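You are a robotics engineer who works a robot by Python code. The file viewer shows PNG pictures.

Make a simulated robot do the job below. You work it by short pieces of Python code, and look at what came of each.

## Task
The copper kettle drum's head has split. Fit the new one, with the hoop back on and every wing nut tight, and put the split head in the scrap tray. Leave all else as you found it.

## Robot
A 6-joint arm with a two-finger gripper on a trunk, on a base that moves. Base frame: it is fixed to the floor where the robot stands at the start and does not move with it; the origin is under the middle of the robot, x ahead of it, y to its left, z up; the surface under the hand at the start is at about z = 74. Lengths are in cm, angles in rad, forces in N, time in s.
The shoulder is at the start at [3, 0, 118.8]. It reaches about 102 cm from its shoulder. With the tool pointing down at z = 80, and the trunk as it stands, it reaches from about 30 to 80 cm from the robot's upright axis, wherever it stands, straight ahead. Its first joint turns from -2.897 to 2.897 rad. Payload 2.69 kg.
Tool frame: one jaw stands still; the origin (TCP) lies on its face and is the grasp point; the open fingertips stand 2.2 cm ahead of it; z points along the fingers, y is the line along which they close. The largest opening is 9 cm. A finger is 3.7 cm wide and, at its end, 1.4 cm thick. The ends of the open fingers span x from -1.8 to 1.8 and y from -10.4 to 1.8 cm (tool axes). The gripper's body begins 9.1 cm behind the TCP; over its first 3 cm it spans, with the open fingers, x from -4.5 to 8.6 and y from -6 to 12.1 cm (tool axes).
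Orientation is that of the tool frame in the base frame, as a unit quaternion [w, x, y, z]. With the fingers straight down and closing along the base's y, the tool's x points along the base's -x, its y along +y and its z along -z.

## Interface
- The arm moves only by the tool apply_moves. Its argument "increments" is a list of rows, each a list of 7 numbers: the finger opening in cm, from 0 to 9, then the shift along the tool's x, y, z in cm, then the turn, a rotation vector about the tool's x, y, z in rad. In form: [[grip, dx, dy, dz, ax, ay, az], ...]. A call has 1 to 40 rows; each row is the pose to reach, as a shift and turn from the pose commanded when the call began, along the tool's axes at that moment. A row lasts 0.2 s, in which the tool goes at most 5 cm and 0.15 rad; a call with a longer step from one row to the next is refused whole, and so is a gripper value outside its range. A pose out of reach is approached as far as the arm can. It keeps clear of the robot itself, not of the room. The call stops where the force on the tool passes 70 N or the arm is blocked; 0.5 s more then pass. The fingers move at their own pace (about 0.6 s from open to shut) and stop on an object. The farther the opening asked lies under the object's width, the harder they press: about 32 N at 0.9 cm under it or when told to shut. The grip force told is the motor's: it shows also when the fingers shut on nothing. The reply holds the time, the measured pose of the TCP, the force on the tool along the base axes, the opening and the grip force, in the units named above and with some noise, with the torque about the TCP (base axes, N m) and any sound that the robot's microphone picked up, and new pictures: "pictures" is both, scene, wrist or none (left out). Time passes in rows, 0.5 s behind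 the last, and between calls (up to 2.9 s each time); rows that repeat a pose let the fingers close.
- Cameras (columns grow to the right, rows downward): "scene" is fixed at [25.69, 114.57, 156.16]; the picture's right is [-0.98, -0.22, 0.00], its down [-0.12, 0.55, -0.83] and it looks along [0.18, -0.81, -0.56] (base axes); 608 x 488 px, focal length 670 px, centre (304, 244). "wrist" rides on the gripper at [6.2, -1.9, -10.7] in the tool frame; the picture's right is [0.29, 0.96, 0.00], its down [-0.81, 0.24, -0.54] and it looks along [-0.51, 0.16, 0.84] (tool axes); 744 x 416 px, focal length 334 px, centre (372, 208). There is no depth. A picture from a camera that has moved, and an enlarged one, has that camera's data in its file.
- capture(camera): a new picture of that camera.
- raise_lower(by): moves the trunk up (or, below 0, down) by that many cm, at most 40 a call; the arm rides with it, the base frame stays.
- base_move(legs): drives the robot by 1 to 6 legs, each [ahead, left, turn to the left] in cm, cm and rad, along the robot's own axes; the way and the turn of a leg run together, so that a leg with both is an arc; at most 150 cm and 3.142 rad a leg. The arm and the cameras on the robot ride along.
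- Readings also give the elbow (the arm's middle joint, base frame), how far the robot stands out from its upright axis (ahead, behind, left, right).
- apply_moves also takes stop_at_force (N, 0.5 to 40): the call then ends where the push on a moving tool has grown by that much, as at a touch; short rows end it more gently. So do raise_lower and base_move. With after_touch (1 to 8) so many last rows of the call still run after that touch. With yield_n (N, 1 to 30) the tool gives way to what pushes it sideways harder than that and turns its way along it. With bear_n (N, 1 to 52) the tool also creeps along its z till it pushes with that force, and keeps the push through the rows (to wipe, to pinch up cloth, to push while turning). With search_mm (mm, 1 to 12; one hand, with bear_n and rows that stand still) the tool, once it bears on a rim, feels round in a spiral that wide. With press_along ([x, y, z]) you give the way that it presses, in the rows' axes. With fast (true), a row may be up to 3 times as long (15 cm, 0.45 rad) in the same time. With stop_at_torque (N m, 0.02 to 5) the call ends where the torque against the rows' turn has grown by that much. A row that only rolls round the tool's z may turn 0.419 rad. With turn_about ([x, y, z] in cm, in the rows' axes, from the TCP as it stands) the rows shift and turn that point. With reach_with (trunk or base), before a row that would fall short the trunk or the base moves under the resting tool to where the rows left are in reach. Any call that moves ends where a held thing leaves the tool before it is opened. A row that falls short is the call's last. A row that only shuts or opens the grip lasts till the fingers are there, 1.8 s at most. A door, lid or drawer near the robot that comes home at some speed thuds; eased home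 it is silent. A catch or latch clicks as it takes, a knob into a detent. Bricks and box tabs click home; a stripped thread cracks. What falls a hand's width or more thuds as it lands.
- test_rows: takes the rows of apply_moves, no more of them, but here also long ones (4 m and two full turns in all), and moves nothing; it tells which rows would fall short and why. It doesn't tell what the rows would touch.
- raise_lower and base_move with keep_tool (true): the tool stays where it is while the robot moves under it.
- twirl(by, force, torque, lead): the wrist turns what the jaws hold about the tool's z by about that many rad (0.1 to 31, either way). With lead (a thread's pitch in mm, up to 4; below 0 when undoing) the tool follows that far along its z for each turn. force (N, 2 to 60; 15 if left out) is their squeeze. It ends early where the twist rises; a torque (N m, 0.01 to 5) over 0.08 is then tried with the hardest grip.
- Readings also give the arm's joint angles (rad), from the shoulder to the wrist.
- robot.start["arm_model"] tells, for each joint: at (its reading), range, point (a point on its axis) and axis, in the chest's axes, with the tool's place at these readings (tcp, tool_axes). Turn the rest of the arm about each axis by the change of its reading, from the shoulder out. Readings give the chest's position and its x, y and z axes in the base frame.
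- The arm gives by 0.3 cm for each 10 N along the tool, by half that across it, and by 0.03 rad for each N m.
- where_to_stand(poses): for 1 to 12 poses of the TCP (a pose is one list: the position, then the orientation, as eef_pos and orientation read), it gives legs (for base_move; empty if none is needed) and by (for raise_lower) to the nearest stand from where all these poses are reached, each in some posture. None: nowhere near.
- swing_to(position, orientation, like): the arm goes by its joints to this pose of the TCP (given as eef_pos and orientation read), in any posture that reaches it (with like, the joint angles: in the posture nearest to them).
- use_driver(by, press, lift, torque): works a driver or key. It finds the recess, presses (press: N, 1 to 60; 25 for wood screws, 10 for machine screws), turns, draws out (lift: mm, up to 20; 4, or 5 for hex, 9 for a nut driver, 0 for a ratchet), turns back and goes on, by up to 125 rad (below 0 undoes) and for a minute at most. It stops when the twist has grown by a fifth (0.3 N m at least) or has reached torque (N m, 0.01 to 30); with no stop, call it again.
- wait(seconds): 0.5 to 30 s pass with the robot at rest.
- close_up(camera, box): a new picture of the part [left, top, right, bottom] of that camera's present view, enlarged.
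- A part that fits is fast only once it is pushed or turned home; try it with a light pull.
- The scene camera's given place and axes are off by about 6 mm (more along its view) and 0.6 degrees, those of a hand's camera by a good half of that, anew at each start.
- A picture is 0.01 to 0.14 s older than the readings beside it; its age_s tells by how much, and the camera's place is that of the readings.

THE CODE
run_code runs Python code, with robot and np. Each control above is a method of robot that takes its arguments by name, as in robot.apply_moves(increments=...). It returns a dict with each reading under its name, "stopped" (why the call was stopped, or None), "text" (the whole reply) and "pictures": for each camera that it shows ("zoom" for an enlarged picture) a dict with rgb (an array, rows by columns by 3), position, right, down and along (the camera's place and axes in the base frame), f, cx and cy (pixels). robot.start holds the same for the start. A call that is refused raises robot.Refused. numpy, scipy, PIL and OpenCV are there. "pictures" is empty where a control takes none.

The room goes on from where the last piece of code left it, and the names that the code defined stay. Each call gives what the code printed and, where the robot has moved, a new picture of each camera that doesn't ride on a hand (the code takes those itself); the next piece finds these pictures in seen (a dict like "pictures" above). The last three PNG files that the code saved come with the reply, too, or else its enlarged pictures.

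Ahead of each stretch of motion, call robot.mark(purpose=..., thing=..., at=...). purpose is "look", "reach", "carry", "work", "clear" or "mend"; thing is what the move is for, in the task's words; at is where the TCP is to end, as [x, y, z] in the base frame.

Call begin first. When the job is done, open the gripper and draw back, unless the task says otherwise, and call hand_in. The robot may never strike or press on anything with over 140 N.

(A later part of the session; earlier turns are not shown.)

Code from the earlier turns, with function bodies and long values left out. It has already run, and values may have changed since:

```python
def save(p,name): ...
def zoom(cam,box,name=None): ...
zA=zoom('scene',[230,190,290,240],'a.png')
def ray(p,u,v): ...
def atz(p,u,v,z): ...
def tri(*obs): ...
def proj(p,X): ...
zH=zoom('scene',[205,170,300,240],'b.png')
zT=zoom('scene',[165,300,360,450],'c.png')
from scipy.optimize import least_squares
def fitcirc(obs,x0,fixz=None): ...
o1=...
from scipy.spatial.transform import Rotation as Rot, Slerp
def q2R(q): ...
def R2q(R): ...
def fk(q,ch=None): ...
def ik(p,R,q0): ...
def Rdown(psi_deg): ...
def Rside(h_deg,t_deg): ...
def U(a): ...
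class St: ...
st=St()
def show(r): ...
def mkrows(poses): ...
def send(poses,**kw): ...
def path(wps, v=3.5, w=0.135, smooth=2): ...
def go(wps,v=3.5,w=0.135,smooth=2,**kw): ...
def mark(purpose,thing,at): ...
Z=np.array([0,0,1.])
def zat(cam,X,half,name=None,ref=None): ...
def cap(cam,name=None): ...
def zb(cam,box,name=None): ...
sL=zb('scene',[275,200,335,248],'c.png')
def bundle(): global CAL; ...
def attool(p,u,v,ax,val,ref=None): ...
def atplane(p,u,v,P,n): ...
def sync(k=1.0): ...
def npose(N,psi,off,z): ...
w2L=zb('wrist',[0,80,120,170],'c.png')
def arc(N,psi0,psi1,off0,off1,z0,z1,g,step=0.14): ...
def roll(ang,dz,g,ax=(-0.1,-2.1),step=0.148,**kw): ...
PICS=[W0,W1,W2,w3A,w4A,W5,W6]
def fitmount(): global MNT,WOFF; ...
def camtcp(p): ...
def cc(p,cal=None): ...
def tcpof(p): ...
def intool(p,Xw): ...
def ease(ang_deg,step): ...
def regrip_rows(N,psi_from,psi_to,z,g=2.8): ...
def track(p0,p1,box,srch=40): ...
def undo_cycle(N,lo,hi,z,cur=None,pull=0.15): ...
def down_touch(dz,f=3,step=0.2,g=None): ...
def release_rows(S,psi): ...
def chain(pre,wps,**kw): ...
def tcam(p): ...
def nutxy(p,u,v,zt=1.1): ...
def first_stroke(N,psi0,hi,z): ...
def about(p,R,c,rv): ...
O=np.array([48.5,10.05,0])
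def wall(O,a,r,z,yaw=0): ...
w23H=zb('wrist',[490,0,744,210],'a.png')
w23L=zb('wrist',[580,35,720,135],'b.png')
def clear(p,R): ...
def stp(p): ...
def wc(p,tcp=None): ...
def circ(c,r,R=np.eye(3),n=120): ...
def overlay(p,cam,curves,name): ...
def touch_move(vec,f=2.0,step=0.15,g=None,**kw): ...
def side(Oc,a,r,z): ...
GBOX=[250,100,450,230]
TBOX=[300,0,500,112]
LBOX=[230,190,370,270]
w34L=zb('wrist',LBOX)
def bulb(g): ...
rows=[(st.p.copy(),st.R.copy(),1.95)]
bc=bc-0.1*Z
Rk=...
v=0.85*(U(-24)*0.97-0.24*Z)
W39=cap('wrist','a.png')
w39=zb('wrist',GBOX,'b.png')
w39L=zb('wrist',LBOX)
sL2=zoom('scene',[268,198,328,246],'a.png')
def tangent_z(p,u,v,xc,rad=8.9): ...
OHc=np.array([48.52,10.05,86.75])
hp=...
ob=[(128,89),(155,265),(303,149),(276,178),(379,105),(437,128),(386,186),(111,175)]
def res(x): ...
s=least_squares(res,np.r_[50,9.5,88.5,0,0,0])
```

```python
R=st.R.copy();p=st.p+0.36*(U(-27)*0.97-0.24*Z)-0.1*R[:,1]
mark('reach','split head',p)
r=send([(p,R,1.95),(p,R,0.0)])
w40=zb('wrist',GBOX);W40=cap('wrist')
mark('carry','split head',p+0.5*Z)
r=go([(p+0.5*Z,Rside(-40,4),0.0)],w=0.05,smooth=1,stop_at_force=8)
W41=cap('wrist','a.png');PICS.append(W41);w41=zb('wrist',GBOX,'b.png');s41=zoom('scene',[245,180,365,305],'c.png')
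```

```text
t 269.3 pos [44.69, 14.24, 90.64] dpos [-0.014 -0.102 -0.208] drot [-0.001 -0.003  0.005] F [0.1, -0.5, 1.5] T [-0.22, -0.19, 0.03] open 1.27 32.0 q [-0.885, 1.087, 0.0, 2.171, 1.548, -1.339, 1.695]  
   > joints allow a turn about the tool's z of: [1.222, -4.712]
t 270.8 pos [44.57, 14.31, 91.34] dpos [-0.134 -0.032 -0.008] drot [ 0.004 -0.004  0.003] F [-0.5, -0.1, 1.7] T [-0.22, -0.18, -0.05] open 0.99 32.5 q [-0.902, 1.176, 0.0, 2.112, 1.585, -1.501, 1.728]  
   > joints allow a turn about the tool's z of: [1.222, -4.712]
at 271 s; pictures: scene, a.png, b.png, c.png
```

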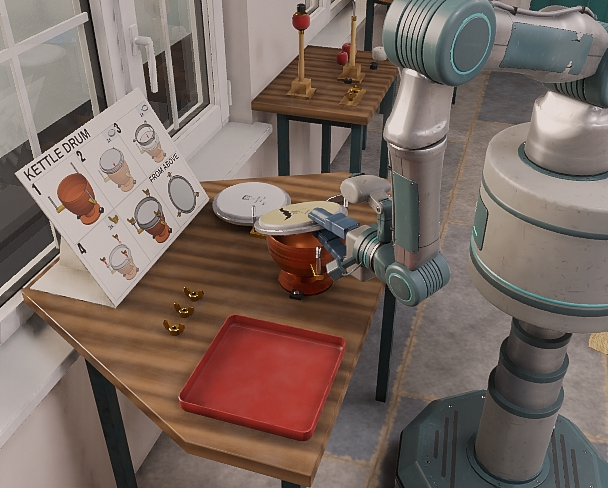

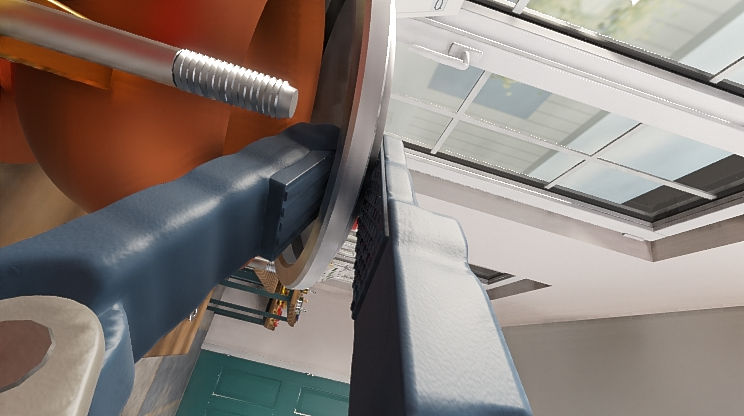

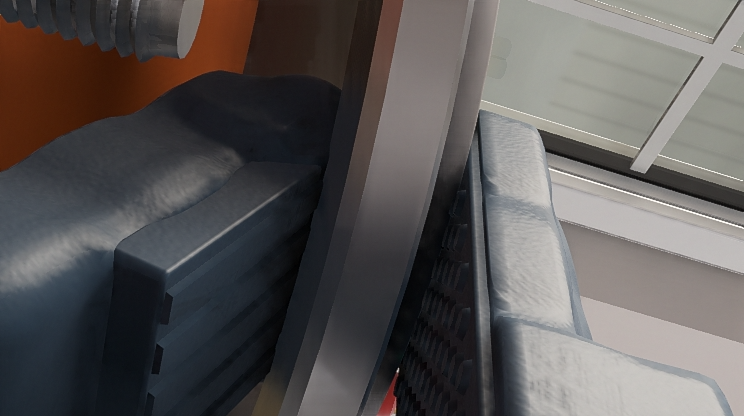

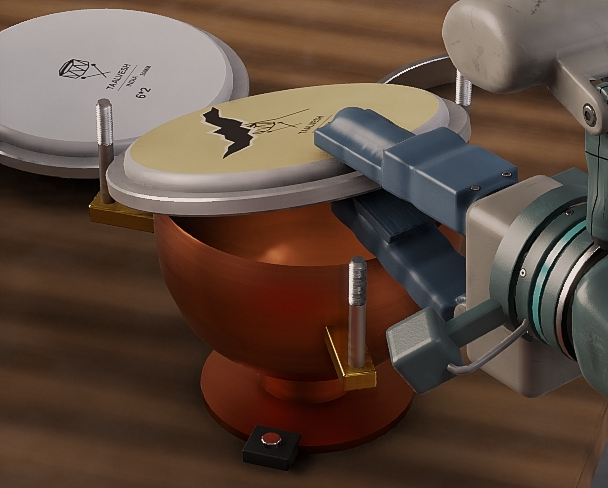

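```python
p=st.p+2.2*Z
mark('carry','split head',p)
r=go([(p,Rside(-40,-8),0.0)],w=0.05,v=0.6,smooth=1,stop_at_force=8)
W42=cap('wrist','a.png');PICS.append(W42);w42=zb('wrist',GBOX,'b.png');s42=zoom('scene',[245,170,365,295],'c.png')
```

```text
t 272.4 pos [44.69, 14.4, 93.49] dpos [-0.014  0.058 -0.058] drot [0.007 0.007 0.001] F [0.1, -0.3, -0.7] T [0.01, 0.07, 0.0] open 0.63 31.8 q [-0.899, 1.241, 0.0, 2.061, 1.62, -1.695, 1.737]  
   > joints allow a turn about the tool's z of: [1.222, -4.712]
at 272 s; pictures: scene, a.png, b.png, c.png
```

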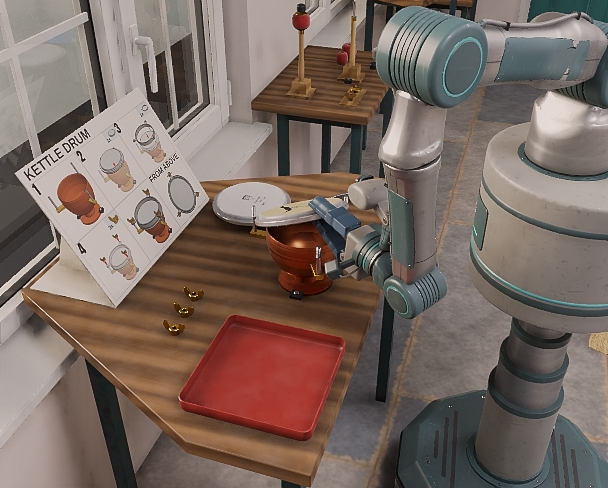

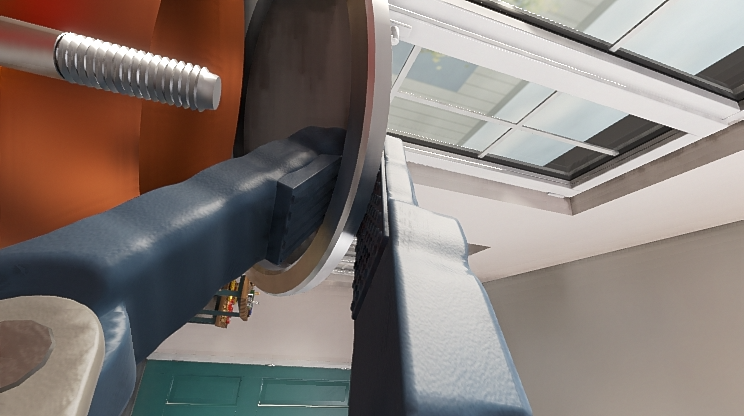

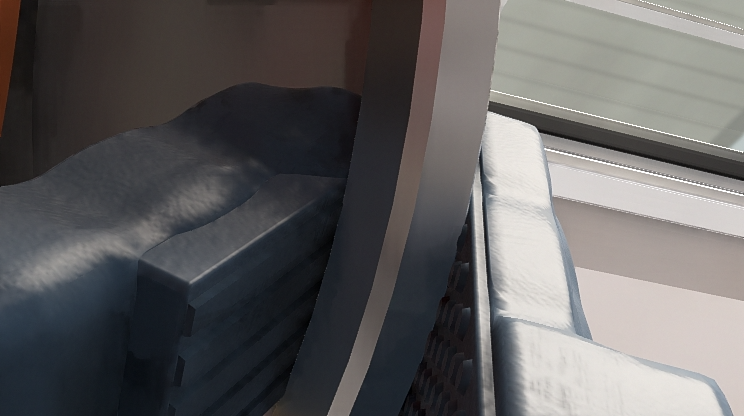

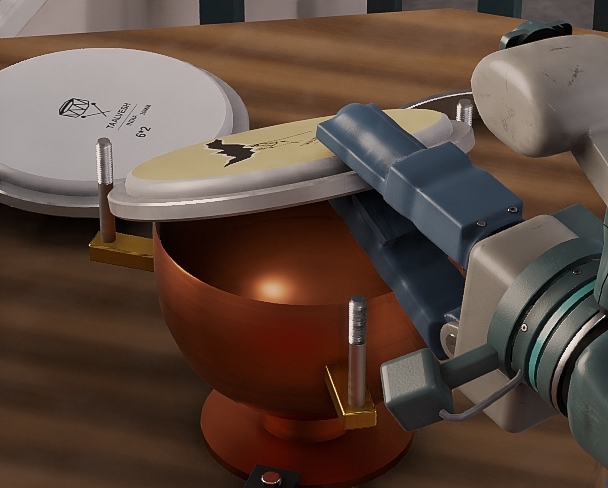

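```python
p=st.p+7.5*Z+0.6*U(160)
mark('carry','split head',p)
r=go([(st.p+1.5*Z+0.15*U(160),None,0.0,0.6)],smooth=1,stop_at_force=8)
assert abs(r['opening']-0.63)<0.06 and not r['stopped']
r=go([(p,None,0.0,2.0)])
W43=cap('wrist','a.png');PICS.append(W43);w43=zb('wrist',[100,0,480,310],'b.png');s43=zoom('scene',[245,140,385,290],'c.png')
```

```text
t 273.6 pos [44.6, 14.48, 94.99] dpos [ 0.037  0.086 -0.058] drot [ 0.007 -0.    -0.   ] F [-0.5, 0.4, -0.2] T [0.04, 0.05, 0.03] open 0.63 32.2 q [-0.901, 1.203, 0.0, 2.091, 1.621, -1.698, 1.731]  
   > joints allow a turn about the tool's z of: [1.222, -4.712]
t 275.1 pos [44.07, 14.4, 100.97] dpos [-0.07  -0.148 -0.078] drot [ 0.008  0.003 -0.   ] F [0.1, -0.4, -0.3] T [0.08, 0.02, 0.02] open 0.63 31.6 q [-0.911, 1.045, 0.0, 2.196, 1.623, -1.7, 1.681]  
   > joints allow a turn about the tool's z of: [1.222, -4.538]
at 275 s; pictures: scene, a.png, b.png, c.png
```

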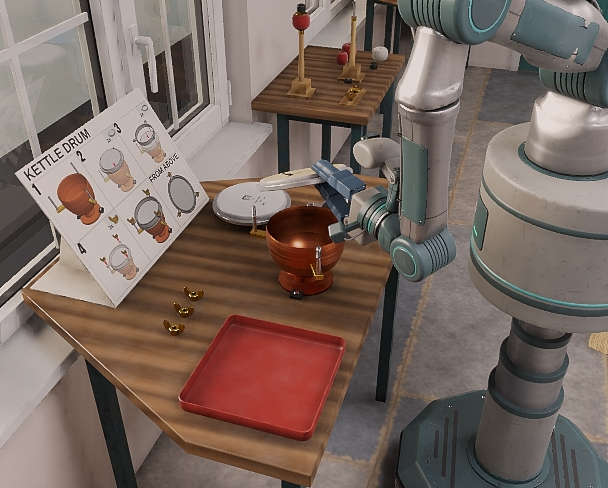

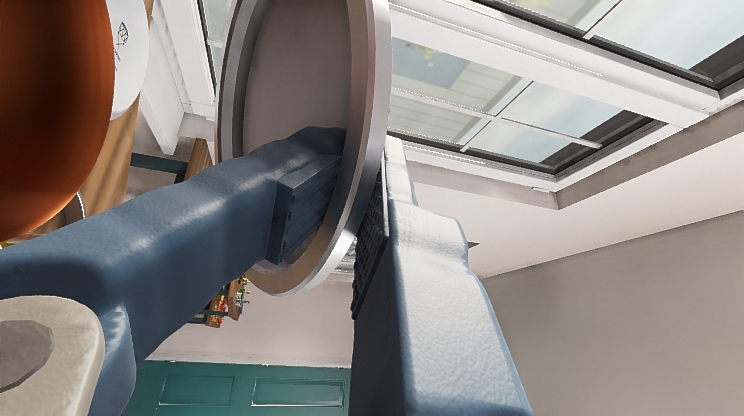

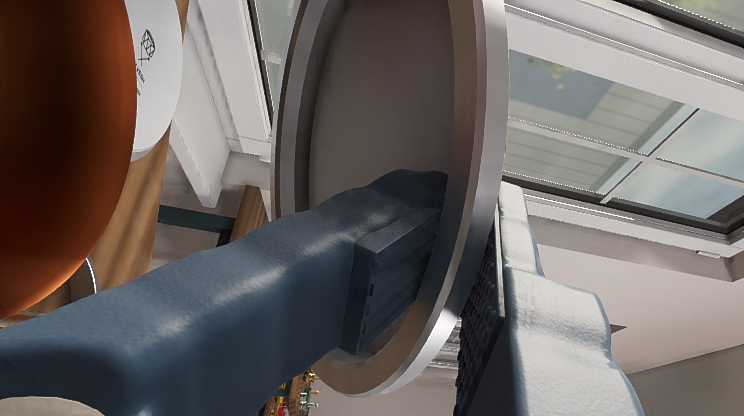

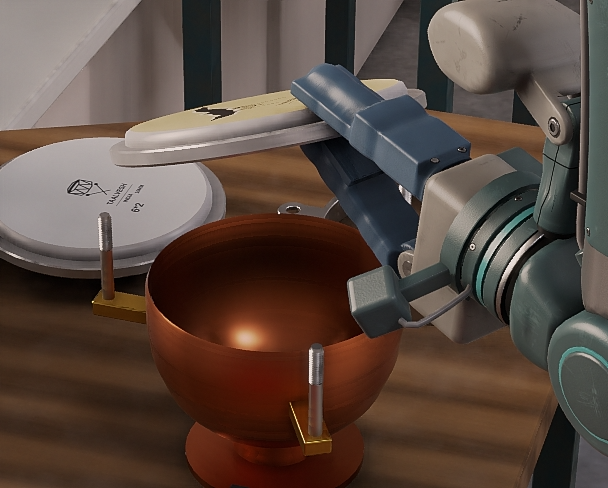

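```python
w43a=zb('wrist',[170,0,440,150],'a.png');w43b=zb('wrist',[170,150,440,300],'b.png');sBowl=zoom('scene',[255,195,355,275],'c.png')
```

```text
at 275 s; pictures: a.png, b.png, c.png
```

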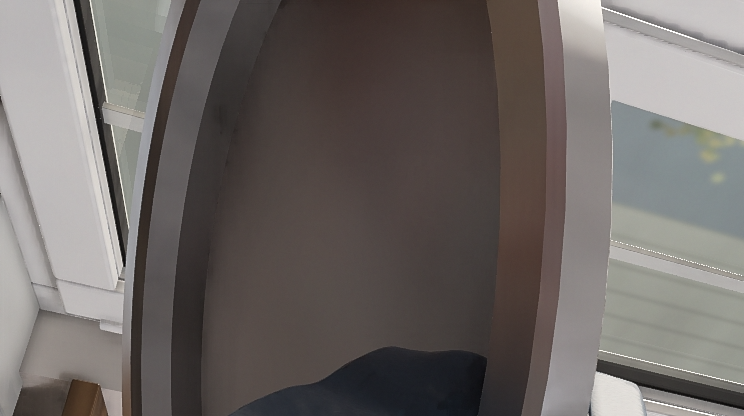

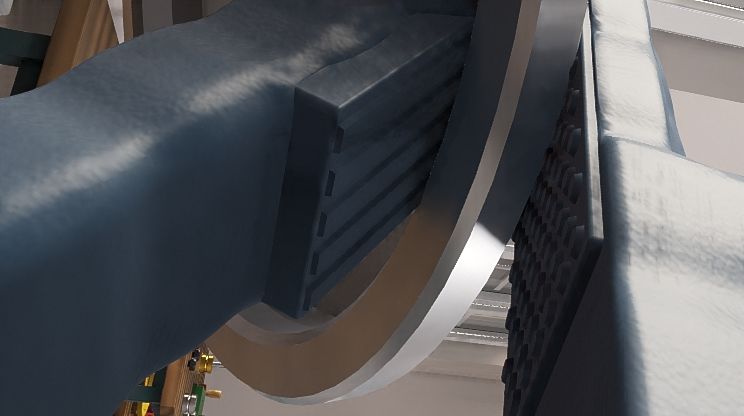

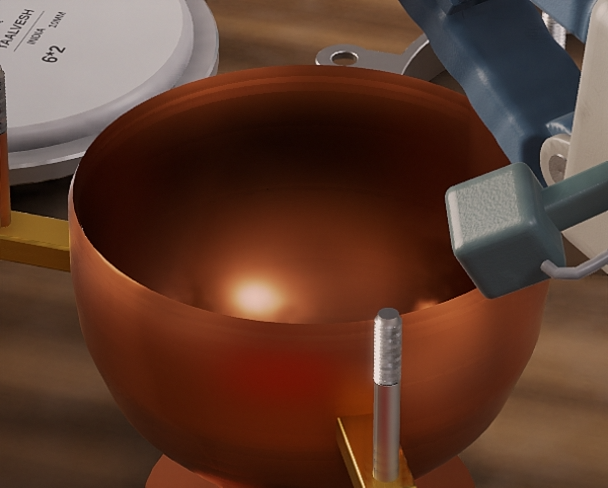

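```python
def fit_ring(groups,x0,cam=tcam,free=0):
    # groups: (radius or index of free radius, height along the normal, [(pic,pts)])
    def res(x):
        n=np.array([x[3],1,x[4]]);n/=np.linalg.norm(n);e1=np.cross(n,[0,0,1]);e1/=np.linalg.norm(e1);Rm=np.stack([e1,np.cross(n,e1),n],1);out=[]
        for rad,h,obs in groups:
            rr=x[5+rad] if isinstance(rad,int) else rad
            P=circ(x[:3]+h*n,rr,Rm,721)
            for p,pts in obs:
                q=proj(cam(p),P)
                for uv in pts:
                    i=np.argmin(np.linalg.norm(q[:-1]-uv,axis=1));t=q[i+1]-q[i];t/=np.linalg.norm(t);e=uv-q[i];out.append(e[0]*t[1]-e[1]*t[0])
        return out
    s=least_squares(res,x0,diff_step=1e-4);n=np.array([s.x[3],1,s.x[4]]);n/=np.linalg.norm(n)
    print('centre',s.x[:3],'normal',n,'sag',np.degrees(np.arctan2(n[2],n[1])),'radii',s.x[5:],'max res',np.abs(s.fun).max());return s.x[:3],n
g=[(8.72,0,[(w43a,[(540,20),(546,150),(540,270),(525,400),(198,10),(170,110),(150,230),(141,350)]),(w43b,[(520,10),(492,130),(455,230),(410,310),(360,368),(305,396),(255,388),(222,365)])]),
   (0,0,[(w43a,[(490,20),(500,150),(496,270),(487,350),(236,10),(205,110),(180,230),(170,350)]),(w43b,[(415,215),(385,265),(345,312),(290,343),(250,341)])])]
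hc,hn=fit_ring(g,[-0.7,-5,7,0,0.65,7.8])
print(fitcirc([(cc(sBowl),[(74,200),(85,235),(120,272),(180,302),(250,319),(320,323),(420,312),(470,292),(90,150),(140,108),(220,76),(310,66),(400,75),(460,93)])],[48.5,10,86.7,7.5],86.7))
tr=[atz(cc(zT),u,v,76.4) for u,v in[(215,56),(545,123),(563,145),(458,408),(435,421),(55,327),(44,310),(193,68)]];print(np.array(tr),np.mean(tr,0))
```

```text
centre [-0.822 -5.213  6.386] normal [-0.111  0.858  0.501] sag 30.29006492728296 radii [7.771] max res 13.639011710976792
(array([48.474, 10.196, 86.7  ,  7.329]), np.float64(0.09911053897625965))
[[58.392 26.314 76.4  ]
 [38.643 27.821 76.4  ]
 [37.365 29.358 76.4  ]
 [39.27  48.442 76.4  ]
 [40.183 49.44  76.4  ]
 [60.057 47.782 76.4  ]
 [61.006 46.84  76.4  ]
 [59.32  27.594 76.4  ]] [49.28  37.949 76.4  ]
at 275 s; pictures: none, as the robot has not moved
```

```python
def nframe(n):
    e1=np.cross(n,[0,0,1]);e1/=np.linalg.norm(e1);return np.stack([e1,np.cross(n,e1),n],1)
def fit_ring(groups,x0,cam=tcam):
    def res(x):
        n=np.array([x[3],1,x[4]]);n/=np.linalg.norm(n);out=[]
        for rad,h,obs in groups:
            rr=x[5+rad] if isinstance(rad,int) else rad;c=x[:3]+h*n
            for p,pts in obs:
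                cm=cam(p)
                def f(u,v):
                    o,d=ray(cm,u,v);return np.linalg.norm(o+d*((c-o)@n)/(d@n)-c)-rr
                for u,v in pts:
                    f0=f(u,v);out.append(f0/np.hypot(f(u+1,v)-f0,f(u,v+1)-f0))
        return out
    s=least_squares(res,x0,loss='soft_l1');n=np.array([s.x[3],1,s.x[4]]);n/=np.linalg.norm(n)
    print('centre',s.x[:3],'normal',n,'sag',np.degrees(np.arctan2(n[2],n[1])),'radii',s.x[5:],'res',np.round(s.fun,0));return s.x[:3],n
hc,hn=fit_ring(g,[-0.7,-5,7,0,0.6,7.8])
cv=[(circ(hc,8.72,nframe(hn)),'lime'),(circ(hc,7.77,nframe(hn)),'yellow')]
overlay(w43,tcam(w43),cv,'a.png')
T=stp(w43);overlay(s43,cc(s43),[(T+circ(hc+0.15*hn,8.9,nframe(hn))@w43['tR'].T,'lime'),(T+circ(hc+1.52*hn,7.4,nframe(hn))@w43['tR'].T,'red')],'b.png')
```

```text
centre [-0.968 -5.208  6.555] normal [-0.118  0.858  0.5  ] sag 30.265153593514487 radii [7.78] res [  1.  -1.  -2.   0.  17.  15.  11.   7.  -1.   2.   2.   0.  -0.  -2.
  -1.   3.   4.  -0.  -1.  -2.  -1.  -6.  -8. -13.   4.   1.  -1.  -0.
   4.]
at 275 s; pictures: a.png, b.png
```

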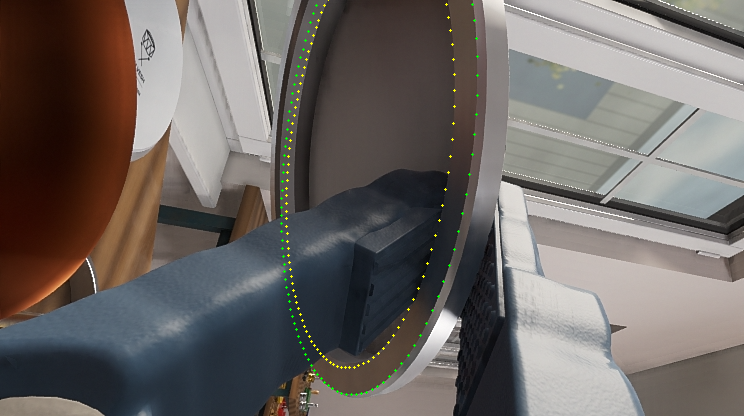

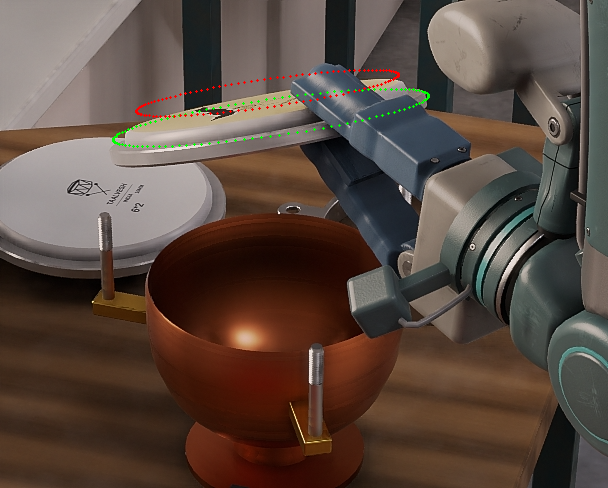

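```python
g=[(8.72,0,[(w43a,[(540,20),(546,150),(540,270),(525,400),(186,5),(160,110),(139,230),(131,350)]),(w43b,[(520,10),(492,130),(455,230),(410,310),(360,368),(305,396),(255,388),(222,365)])]),
   (0,0,[(w43a,[(490,20),(500,150),(496,270),(487,350),(198,10),(170,110),(150,230),(141,350)]),(w43b,[(415,215),(385,265),(345,312),(290,343),(250,341)])]),
   (1,0.78,[(w43a,[(236,10),(205,110),(180,230),(170,350)])]),(2,1.45,[(w43a,[(275,15),(212,240),(203,350)])])]
hc,hn=fit_ring(g,[-0.7,-5,7,0,0.6,7.8,7.8,7.4])
overlay(s43,cc(s43),[(T+circ(hc+0.15*hn,8.9,nframe(hn))@w43['tR'].T,'lime'),(T+circ(hc+1.52*hn,7.4,nframe(hn))@w43['tR'].T,'red')],'b.png')
TR=np.array([49.2,38.0,74.3])
for t in (0,3,6):
    Rk=Rside(-48,t);n=Rk@hn;c=Rk@hc;P=circ(c,8.8,nframe(n));low=P[np.argmin(P[:,2])];print(t,n,c,low)
```

```text
centre [-0.541 -5.379  6.108] normal [-0.1    0.848  0.52 ] sag 31.49626246706538 radii [7.844 8.112 7.806] res [-0. -1. -1.  1. -1. -1.  1.  0.  0.  2.  2. -0. -0. -1. -0.  2.  1.  0.
 -1. -1.  0.  0. -0. -1.  3.  1. -2. -1.  3. -0. -1.  1.  0.  1. -0. -2.]
0 [ 0.273 -0.453  0.848] [ 3.685 -4.901 -5.379] [  7.639 -11.235 -10.038]
3 [ 0.303 -0.486  0.82 ] [ 3.491 -4.686 -5.692] [  7.404 -10.749 -10.728]
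6 [ 0.331 -0.517  0.789] [ 3.287 -4.459 -5.988] [  7.127 -10.248 -11.39 ]
at 275 s; pictures: b.png
```

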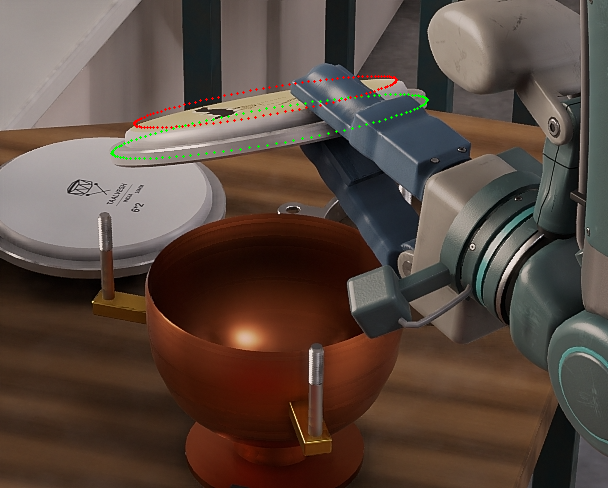

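```python
HC_OLD,HN_OLD=hc.copy(),hn.copy()
Rk=Rside(-50,0);ctr=Rk@hc
far=TR+9.3*U(310)
pt=far-13.4*U(310)+0.55*Rk[:,0];pt[2]=86.0
rows=path([(st.p+[1.5,14,0],Rside(-45,-5),0.0),(pt+[0,-1,10],Rk,0.0),(pt+2*Z,Rk,0.0),(pt,Rk,0.0,1.0)],v=3,smooth=3)
q=np.array(st.last['joint angles'])
for p,R,g_ in rows:
    q,_=ik(p,R,q);P=p+circ(hc,8.9,nframe(hn))@R.T;rr=np.linalg.norm(P[:,:2]-O[:2],axis=1)
    print(p,clear(p,R),round(np.hypot(np.maximum(rr-11,0),np.maximum(P[:,2]-89.2,0)).min(),1),q[[3,5]])
print(robot.test_rows(increments=mkrows(rows))['text'])
```

```text
[ 44.206  15.157 101.048] (np.float64(5.1), np.float64(18.8), np.float64(40.1)) 3.7 [ 2.166 -1.704]
[ 44.362  16.619 101.048] (np.float64(5.4), np.float64(18.9), np.float64(41.6)) 3.6 [ 2.128 -1.7  ]
[ 44.61   18.935 101.048] (np.float64(6.1), np.float64(19.0), np.float64(43.9)) 3.5 [ 2.064 -1.697]
[ 44.924  21.86  101.048] (np.float64(7.0), np.float64(19.1), np.float64(46.8)) 3.3 [ 1.979 -1.7  ]
[ 45.237  24.779 101.021] (np.float64(7.1), np.float64(19.2), np.float64(49.8)) 3.1 [ 1.887 -1.709]
[ 45.548  27.643 100.719] (np.float64(7.9), np.float64(19.1), np.float64(52.8)) 2.6 [ 1.788 -1.72 ]
[ 45.856  30.439 100.079] (np.float64(9.2), np.float64(18.7), np.float64(55.8)) 1.8 [ 1.681 -1.733]
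[46.16  33.165 99.097] (np.float64(10.9), np.float64(18.0), np.float64(58.7)) 0.7 [ 1.563 -1.747]
[46.464 35.86  97.958] (np.float64(13.0), np.float64(17.1), np.float64(61.7)) 1.8 [ 1.435 -1.765]
[46.726 38.24  96.579] (np.float64(15.0), np.float64(15.9), np.float64(64.3)) 4.2 [ 1.305 -1.785]
[46.897 39.916 94.661] (np.float64(16.5), np.float64(14.2), np.float64(66.1)) 5.9 [ 1.188 -1.8  ]
[46.978 40.903 92.227] (np.float64(17.3), np.float64(11.8), np.float64(67.1)) 6.9 [ 1.086 -1.811]
[46.986 41.246 89.773] (np.float64(17.3), np.float64(9.4), np.float64(67.4)) 7.3 [ 1.008 -1.816]
[46.986 41.423 87.849] (np.float64(17.5), np.float64(7.4), np.float64(67.5)) 7.5 [ 0.944 -1.82 ]
[46.986 41.494 86.695] (np.float64(17.6), np.float64(6.3), np.float64(67.6)) 7.5 [ 0.904 -1.823]
[46.986 41.494 86.204] (np.float64(17.6), np.float64(5.8), np.float64(67.6)) 7.5 [ 0.888 -1.824]
[46.986 41.494 86.   ] (np.float64(17.6), np.float64(5.6), np.float64(67.6)) 7.5 [ 0.881 -1.824]
every row is in reach
at 275 s; pictures: scene
```

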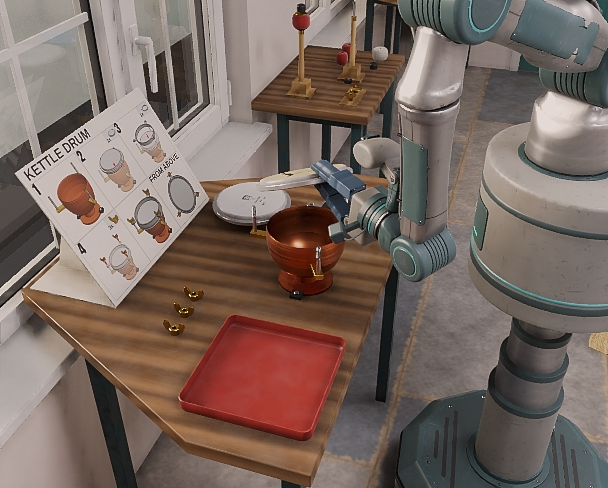

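```python
mark('carry','split head',pt-1.2*Z)
r=go([(st.p+[2,21,0],Rside(-47,-7),0.0),(pt+[0,-0.5,10],Rside(-50,-2),0.0),(pt+2*Z,Rk,0.0),(pt,Rk,0.0,1.0)],v=3,smooth=3)
assert abs(r['opening']-0.63)<0.08 and not r['stopped']
r=touch_move(-1.9*Z,f=2.0,step=0.2)
W44=cap('wrist','a.png');PICS.append(W44);s44=zoom('scene',[165,270,385,450],'c.png')
```

```text
t 279.8 pos [46.73, 41.63, 86.21] dpos [-0.256  0.136  0.21 ] drot [ 0.004 -0.003  0.008] F [-0.5, 0.0, -0.9] T [0.05, 0.02, 0.0] open 0.63 32.0 q [-1.127, 1.58, 0.0, 0.93, 1.92, -1.813, 0.993]  
   > joints allow a turn about the tool's z of: [0.349, -3.84]
t 282.3 pos [46.87, 41.6, 84.58] dpos [-0.116  0.106  0.48 ] drot [ 0.003 -0.005 -0.002] F [-0.6, -0.7, 0.1] T [-0.02, -0.03, 0.01] open 0.63 32.2 q [-1.126, 1.63, 0.0, 0.866, 1.92, -1.822, 0.977] STOP stopped in row 10: the force on the tool changed by as much as was asked; the commanded pose now lies on the row's line, as far along as the tool got
   > joints allow a turn about the tool's z of: [0.349, -3.84]
   > stopped in row 10: the force on the tool changed by as much as was asked; the commanded pose now lies on the row's line, as far along as the tool got
at 282 s; pictures: scene, a.png, c.png
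```

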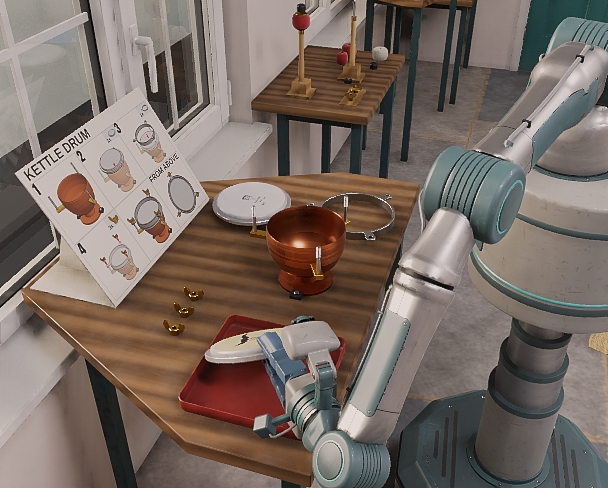

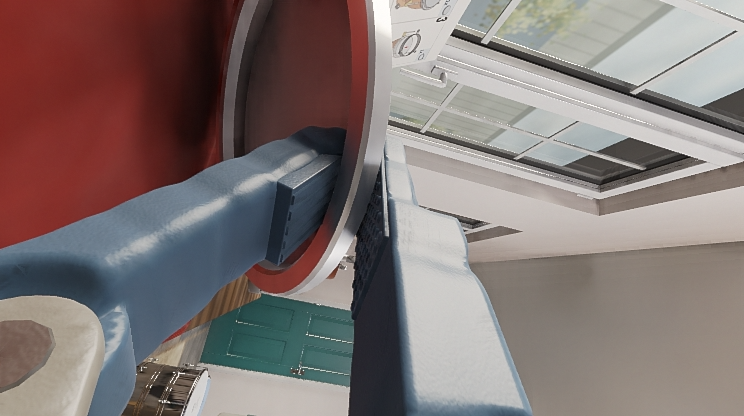

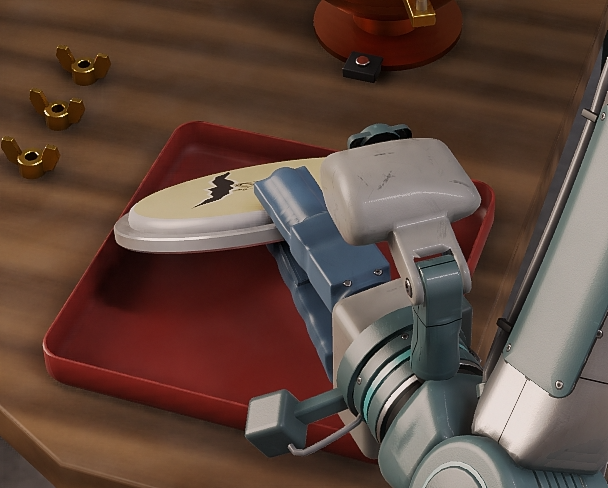

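```python
def fpts(g):
    # outline of the moving finger (turned about its pivot) and the body, in the tool frame
    pv=np.array([-4.6,-8.0]);a=np.arcsin((3.9-g)/9.17)-np.arcsin((3.9-3.04)/9.17)
    M=np.array([[np.cos(a),np.sin(a)],[-np.sin(a),np.cos(a)]])
    o=[(-3.9,1.87),(-4.5,1.65)]+[tuple(np.array([-4.95,1.35])*(1-k)+np.array([-6.1,-7.5])*k) for k in np.linspace(0,1,19)]
    yz=[pv+M@(np.array(p)-pv) for p in o]
    return np.array([[x,y,z] for x in(-1.9,1.9) for y,z in yz]+[[x,-6.4,z] for x in(-2.8,2.8) for z in np.linspace(-9,-15,13)])
def trayclear(p,R,g):
    P=p+fpts(g)@R.T;L=(P-TR)@np.stack([U(-5),U(85),Z],1);m=np.abs(L[:,:2]).max(1)
    return round(np.hypot(np.maximum(np.abs(m-10.85)-0.15,0),np.maximum(P[:,2]-76.45,0)).min(),2),round(P[:,2].min()-74.3,2)
b0=st.p+st.R@bulb(0.63);F=st.p+13.3*U(310);F[2]=74.3
L=np.linalg.norm(b0-F);a0=np.arcsin((b0[2]-0.7-F[2])/L);a1=np.arcsin(1.4/L)
rows=[(st.p.copy(),st.R.copy(),1.35)]
for k in (0.06,0.17,0.3,0.44,0.58,0.71,0.83,0.93,1):
    a=a0+(a1-a0)*k;g_=min(3.0,1.7+1.6*k);Rk=Rside(-50,32*k);b=F+L*(np.cos(a)*U(130)+np.sin(a)*Z);rows.append((b-Rk@bulb(g_),Rk,g_))
rows2=[]
for k in (0.15,0.35,0.55,0.7,0.85,1):
    g_=3+1.4*k;Rk=Rside(-50,32+19*k);rows2.append((b+3.3*k*U(130)-Rk@bulb(g_),Rk,g_))
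print([trayclear(*x) for x in rows+rows2]);print(robot.test_rows(increments=mkrows(rows+rows2))['text'])
assert min(min(trayclear(*x)) for x in rows+rows2)>0.15
mark('carry','split head',rows[-1][0])
r=send(rows)
W45=cap('wrist','a.png');PICS.append(W45);s45=zoom('scene',[165,270,385,450],'c.png')
```

```text
[(np.float64(1.73), np.float64(3.88)), (np.float64(2.26), np.float64(4.31)), (np.float64(2.47), np.float64(4.41)), (np.float64(2.44), np.float64(4.52)), (np.float64(2.33), np.float64(4.14)), (np.float64(2.02), np.float64(3.18)), (np.float64(1.65), np.float64(2.28)), (np.float64(1.29), np.float64(1.45)), (np.float64(0.91), np.float64(0.75)), (np.float64(0.66), np.float64(0.26)), (np.float64(0.84), np.float64(0.29)), (np.float64(0.94), np.float64(0.35)), (np.float64(0.95), np.float64(0.41)), (np.float64(0.88), np.float64(0.47)), (np.float64(0.77), np.float64(0.53)), (np.float64(0.6), np.float64(0.57))]
every row is in reach
t 284.9 pos [46.06, 42.53, 79.59] dpos [-0.158  0.121  0.156] drot [ 0.003 -0.001  0.001] F [-0.3, 0.4, -0.5] T [0.01, -0.01, -0.05] open 3.0 0.5 q [-1.093, 1.41, 0.0, 1.138, 2.194, -1.306, 1.014]  
   > joints allow a turn about the tool's z of: [1.92, -4.014]
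at 285 s; pictures: scene, a.png, c.png
```

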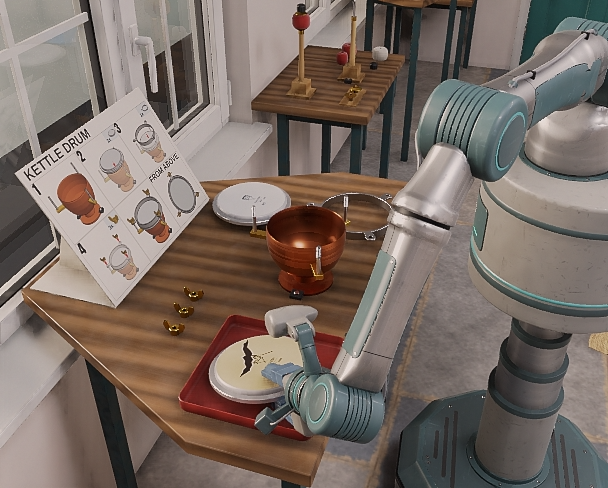

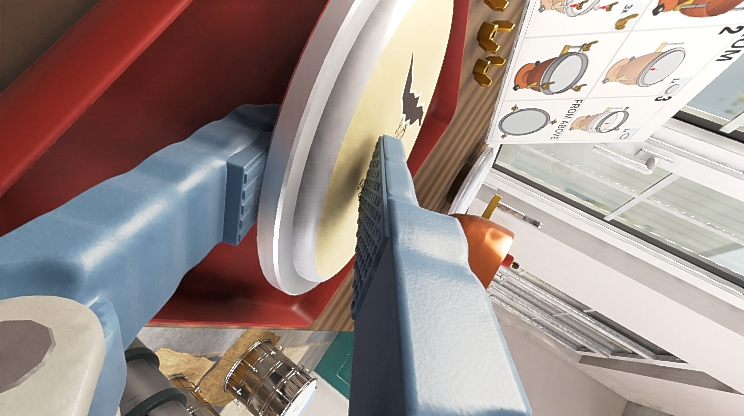

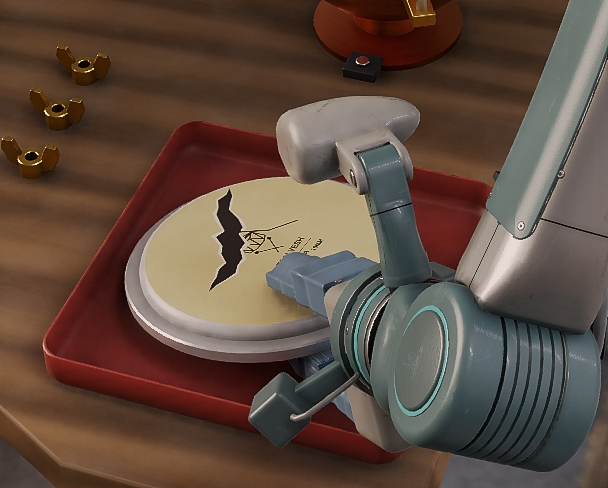

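```python
mark('clear','split head',rows2[-1][0])
r=send(rows2,stop_at_force=8)
W46=cap('wrist','a.png');PICS.append(W46);s46=zoom('scene',[165,270,385,450],'c.png');w46=zb('wrist',[400,120,560,240],'b.png')
```

```text
t 286.9 pos [45.34, 43.37, 79.97] dpos [-0.19   0.141  0.162] drot [0.003 0.004 0.007] F [-0.5, 0.2, -0.5] T [-0.04, -0.03, 0.0] open 4.53 0.2 q [-1.031, 1.243, 0.0, 1.323, 2.356, -0.991, 0.913]  
   > joints allow a turn about the tool's z of: [2.094, -3.84]
at 287 s; pictures: scene, a.png, c.png, b.png
```

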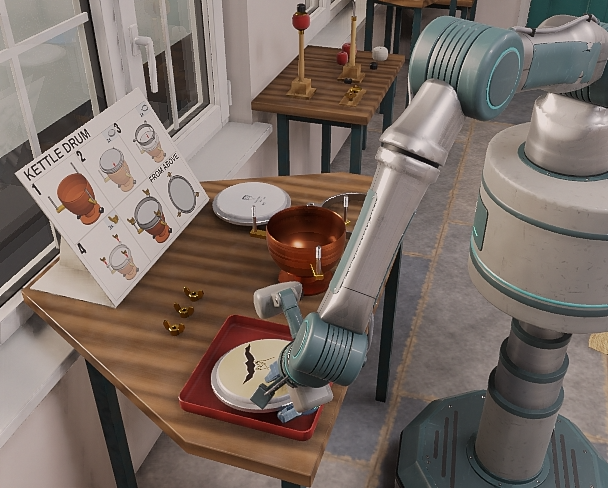

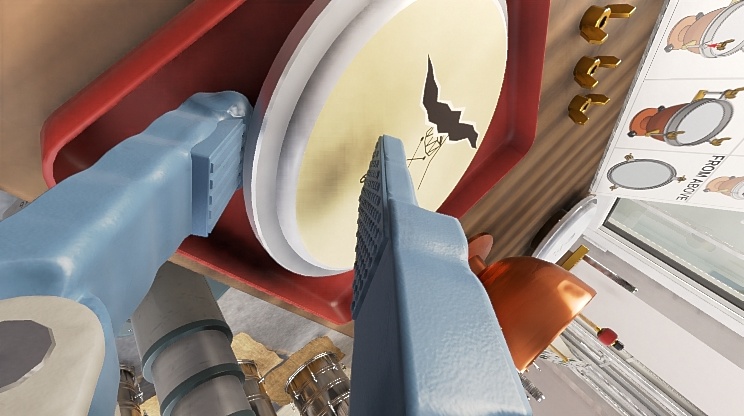

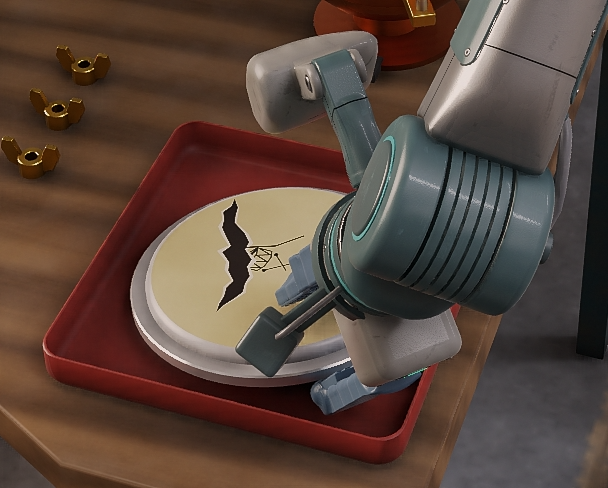

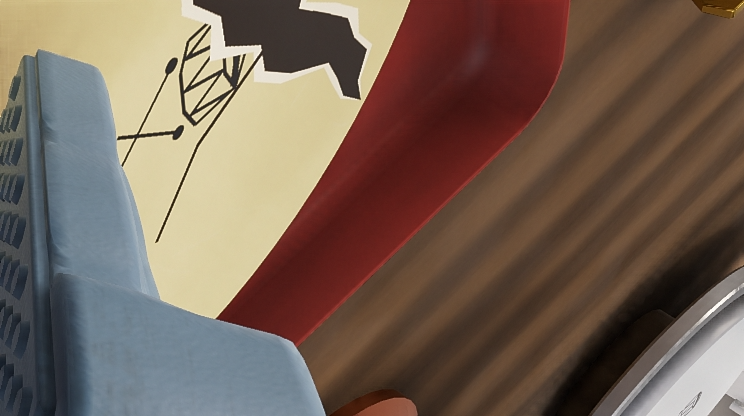

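```python
obS=[(235,199),(218,311),(276,255),(264.5,270),(303,236)];obW={0:(360,99),2:(178,132),3:(172,65),4:(157,242)}
def res(x):
    Rm=Rot.from_rotvec(x[3:]).as_matrix();P=x[:3]+np.array(hp)@Rm.T
    return np.r_[(proj(cc(s46),P[:5])-obS).ravel(),(proj(wc(w46),P[list(obW)])-list(obW.values())).ravel()/3,proj(wc(W46),P[1])-(428,53)]
s=least_squares(res,np.r_[49,38,76.5,0,0,0]);Rm=Rot.from_rotvec(s.x[3:]).as_matrix();print(s.x,np.abs(s.fun).max())
b=st.p+st.R@bulb(4.5);print('bulb',b,'near rim bottom',s.x[:3]+Rm@(8.9*U(130)-1.5*Z))
for d,t in[(0.5,57),(1.0,63),(1.4,68),(1.7,72)]:
    Rk=Rside(-50,t);print(d,t,trayclear(b+d*U(130)-Rk@bulb(4.5),Rk,4.5),ik(b+d*U(130)-Rk@bulb(4.5),Rk,st.last['joint angles'])[0])
```

```text
[49.232 38.331 76.822  0.065  0.091 -0.112] 2.966727591039387
bulb [43.398 45.77  75.642] near rim bottom [44.223 45.819 76.28 ]
0.5 57 (np.float64(0.38), np.float64(0.56)) [-1.001  1.23   0.     1.337  2.421 -0.907  0.853]
1.0 63 (np.float64(0.2), np.float64(0.59)) [-0.97   1.203  0.     1.375  2.495 -0.812  0.782]
1.4 68 (np.float64(0.09), np.float64(0.58)) [-0.942  1.186  0.     1.401  2.571 -0.738  0.707]
1.7 72 (np.float64(0.0), np.float64(0.59)) [-0.92   1.175  0.     1.419  2.643 -0.682  0.632]
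at 287 s; pictures: none, as the robot has not moved
```

```python
rows=[]
for d,t in[(0.3,57),(0.65,63),(0.95,68)]:
    Rk=Rside(-50,t);rows.append((b+d*U(130)+0.1*d*Z-Rk@bulb(4.5),Rk,4.5))
print([trayclear(*x) for x in rows])
mark('clear','split head',rows[-1][0])
r=send(rows,stop_at_force=4)
W47=cap('wrist','a.png');PICS.append(W47);s47=zoom('scene',[165,270,385,450],'c.png')
```

```text
[(np.float64(0.51), np.float64(0.59)), (np.float64(0.45), np.float64(0.65)), (np.float64(0.35), np.float64(0.68))]
t 288.0 pos [45.54, 43.29, 78.89] dpos [-0.069  0.155  0.139] drot [ 0.01  -0.002  0.003] F [-0.7, -0.8, 0.8] T [0.0, -0.07, 0.0] open 4.46 0.1 q [-0.937, 1.162, 0.0, 1.435, 2.56, -0.714, 0.712]  
   > joints allow a turn about the tool's z of: [2.269, -3.665]
at 288 s; pictures: scene, a.png, c.png
```

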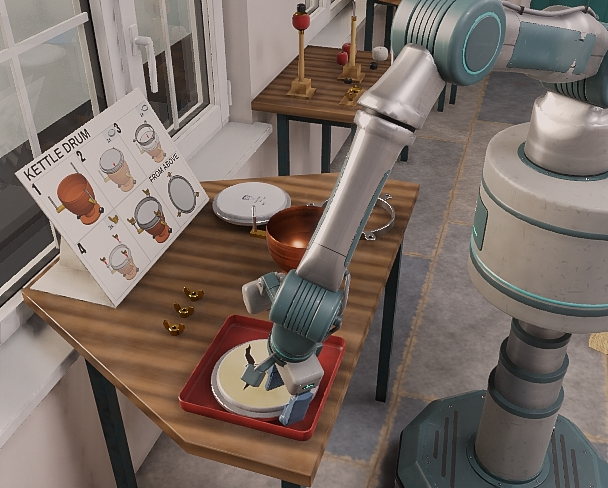

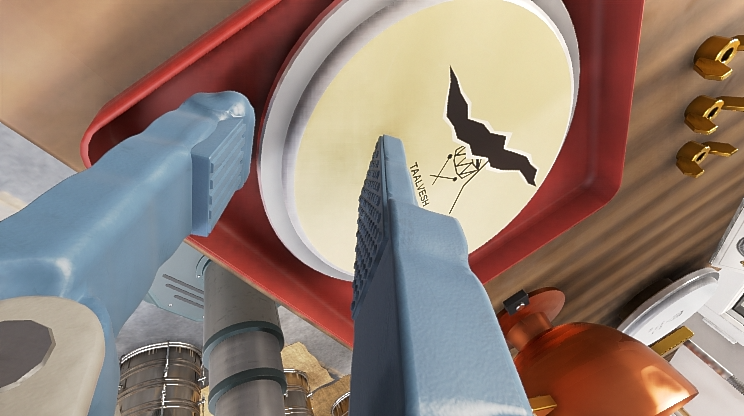

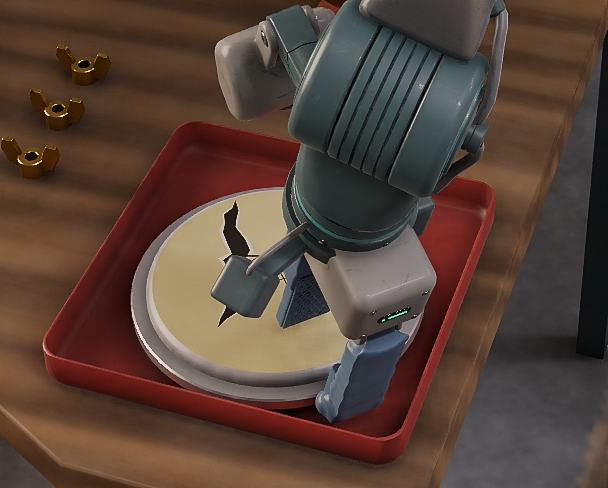

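```python
nd1=tri((cc(zA),217,64),(wc(w2L),132,262),(wc(w23L),467,210));nd2=tri((cc(zA),191,97),(wc(w2L),241.5,288.5),(wc(w23L),433,133));nl1=tri((cc(zA),326,65),(wc(w2L),32,97),(wc(w23L),329,349))
print(nd1,nd2,nl1)
print([n[0]-h for n,h in zip((nd1,nd2,nl1),(hp[2],hp[3],hp[5]))])
print(fitcirc([(wc(w23H),[(378,0),(335,70),(305,145),(297,220),(315,298),(365,354),(430,378),(500,378),(600,350),(680,305)])],[66,-11,77,8.8],77.2))
print(fitcirc([(cc(zH),o1[0][1])],[66,-11,77,8.8],77.1))
NH=np.array([65.9,-11.2,77.95])
Rn=Rside(60,20);gN=2.9
bpre=np.r_[NH[:2],76.0]+12.5*U(240);ppre=bpre-Rn@bulb(gN)
rows=path([(st.p+3*Z,None,4.5,1.5),(st.p+[1,-2,14],Rside(-45,55),4.5),([55,22,101],Rside(-20,35),gN),([60,-5,100],Rside(22,28),gN),(ppre+[0,1,14],Rside(55,22),gN),(ppre+2*Z,Rn,gN),(ppre,Rn,gN,1.2)],smooth=3,w=0.14,v=4)
q=np.array(st.last['joint angles'])
for p,R,g_ in rows: q,_=ik(p,R,q);print(p,clear(p,R),q)
print(robot.test_rows(increments=mkrows(rows))['text'])
```

```text
(array([ 66.597, -12.972,  77.299]), [0.096, 0.204, 0.163]) (array([ 66.742, -11.334,  77.345]), [0.087, 0.191, 0.155]) (array([ 64.089, -13.626,  77.186]), [0.076, 0.206, 0.147])
[array([ 66.209, -12.21 ,  77.299]), array([ 66.205, -12.103,  77.345]), array([ 66.209, -12.318,  77.186])]
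(array([ 66.054, -11.716,  77.2  ,   8.955]), np.float64(0.03983548665045866))
(array([ 65.843, -11.066,  77.1  ,   8.777]), np.float64(0.1314057956867476))
[45.609 43.135 79.055] (np.float64(13.5), np.float64(1.8), np.float64(63.9)) [-0.935  1.176  0.     1.411  2.568 -0.736  0.702]
[45.609 43.135 79.784] (np.float64(13.7), np.float64(2.5), np.float64(63.9)) [-0.935  1.161  0.     1.419  2.572 -0.741  0.697]
[45.675 43.004 81.381] (np.float64(14.3), np.float64(4.1), np.float64(63.9)) [-0.939  1.13   0.     1.438  2.561 -0.759  0.698]
[45.841 42.672 83.968] (np.float64(15.6), np.float64(6.5), np.float64(63.7)) [-0.947  1.083  0.     1.466  2.527 -0.797  0.71 ]
[46.117 42.117 87.242] (np.float64(17.9), np.float64(9.5), np.float64(63.4)) [-0.959  1.028  0.     1.499  2.472 -0.851  0.728]
[46.704 40.853 90.51 ] (np.float64(16.9), np.float64(12.5), np.float64(62.5)) [-0.966  0.967  0.     1.552  2.388 -0.891  0.751]
[47.623 38.806 93.086] (np.float64(15.1), np.float64(14.9), np.float64(60.7)) [-0.958  0.908  0.     1.63   2.28  -0.899  0.78 ]
[48.863 35.995 94.967] (np.float64(13.0), np.float64(16.6), np.float64(58.3)) [-0.933  0.85   0.     1.729  2.139 -0.876  0.827]
[50.315 32.684 96.394] (np.float64(10.9), np.float64(17.8), np.float64(55.3)) [-0.894  0.797  0.     1.839  1.965 -0.842  0.896]
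[51.766 29.374 97.821] (np.float64(8.8), np.float64(19.1), np.float64(52.5)) [-0.847  0.748  0.     1.942  1.776 -0.822  0.975]
[53.196 26.048 99.201] (np.float64(6.7), np.float64(20.4), np.float64(49.7)) [-0.79   0.704  0.     2.039  1.572 -0.814  1.062]
[ 54.435  22.593 100.18 ] (np.float64(6.1), np.float64(21.3), np.float64(46.7)) [-0.717  0.665  0.     2.137  1.338 -0.809  1.167]
[ 55.457  18.99  100.703] (np.float64(6.5), np.float64(21.7), np.float64(43.7)) [-0.623  0.636  0.     2.232  1.069 -0.813  1.287]
[ 56.253  15.232 100.749] (np.float64(6.5), np.float64(21.7), np.float64(41.0)) [-0.501  0.618  0.     2.317  0.766 -0.834  1.41 ]
[ 56.96   11.413 100.608] (np.float64(6.4), np.float64(21.6), np.float64(38.9)) [-0.354  0.614  0.     2.379  0.455 -0.872  1.506]
[ 57.668   7.595 100.466] (np.float64(6.2), np.float64(21.4), np.float64(37.9)) [-0.19   0.62   0.     2.409  0.152 -0.914  1.564]
[ 58.375   3.776 100.325] (np.float64(6.1), np.float64(21.2), np.float64(38.1)) [-0.019  0.636  0.     2.404 -0.142 -0.942  1.599]
[ 59.065  -0.038 100.155] (np.float64(6.0), np.float64(21.0), np.float64(39.3)) [ 0.145  0.66   0.     2.364 -0.43  -0.953  1.635]
[59.571 -3.803 99.679] (np.float64(7.1), np.float64(20.6), np.float64(41.5)) [ 0.296  0.7    0.     2.293 -0.718 -0.964  1.688]
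[59.851 -7.509 98.822] (np.float64(9.1), np.float64(19.7), np.float64(44.6)) [ 0.428  0.758  0.     2.191 -1.003 -0.988  1.759]
[ 59.9   -11.154  97.582] (np.float64(11.7), np.float64(18.4), np.float64(48.4)) [ 0.538  0.834  0.     2.059 -1.275 -1.035  1.843]
[ 59.841 -14.77   96.16 ] (np.float64(14.8), np.float64(17.0), np.float64(52.8)) [ 0.625  0.922  0.     1.898 -1.52  -1.106  1.933]
[ 59.791 -17.904  94.38 ] (np.float64(17.1), np.float64(15.2), np.float64(57.0)) [ 0.683  1.02   0.     1.728 -1.704 -1.189  2.002]
[ 59.758 -20.056  91.868] (np.float64(18.4), np.float64(12.7), np.float64(60.2)) [ 0.714  1.122  0.     1.578 -1.816 -1.261  2.037]
[ 59.743 -21.223  88.624] (np.float64(19.2), np.float64(9.4), np.float64(62.1)) [ 0.729  1.225  0.     1.452 -1.875 -1.309  2.048]
[ 59.742 -21.576  85.12 ] (np.float64(19.5), np.float64(5.9), np.float64(62.9)) [ 0.733  1.319  0.     1.356 -1.897 -1.332  2.044]
[ 59.742 -21.763  82.382] (np.float64(19.7), np.float64(3.2), np.float64(63.4)) [ 0.735  1.393  0.     1.278 -1.911 -1.347  2.045]
[ 59.742 -21.856  80.676] (np.float64(19.8), np.float64(1.5), np.float64(63.7)) [ 0.736  1.439  0.     1.227 -1.918 -1.355  2.047]
[ 59.742 -21.867  80.007] (np.float64(19.8), np.float64(0.8), np.float64(63.7)) [ 0.736  1.455  0.     1.21  -1.919 -1.356  2.047]
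[ 59.742 -21.867  79.764] (np.float64(19.8), np.float64(0.6), np.float64(63.7)) [ 0.736  1.461  0.     1.205 -1.919 -1.356  2.047]
every row is in reach
at 288 s; pictures: scene
```

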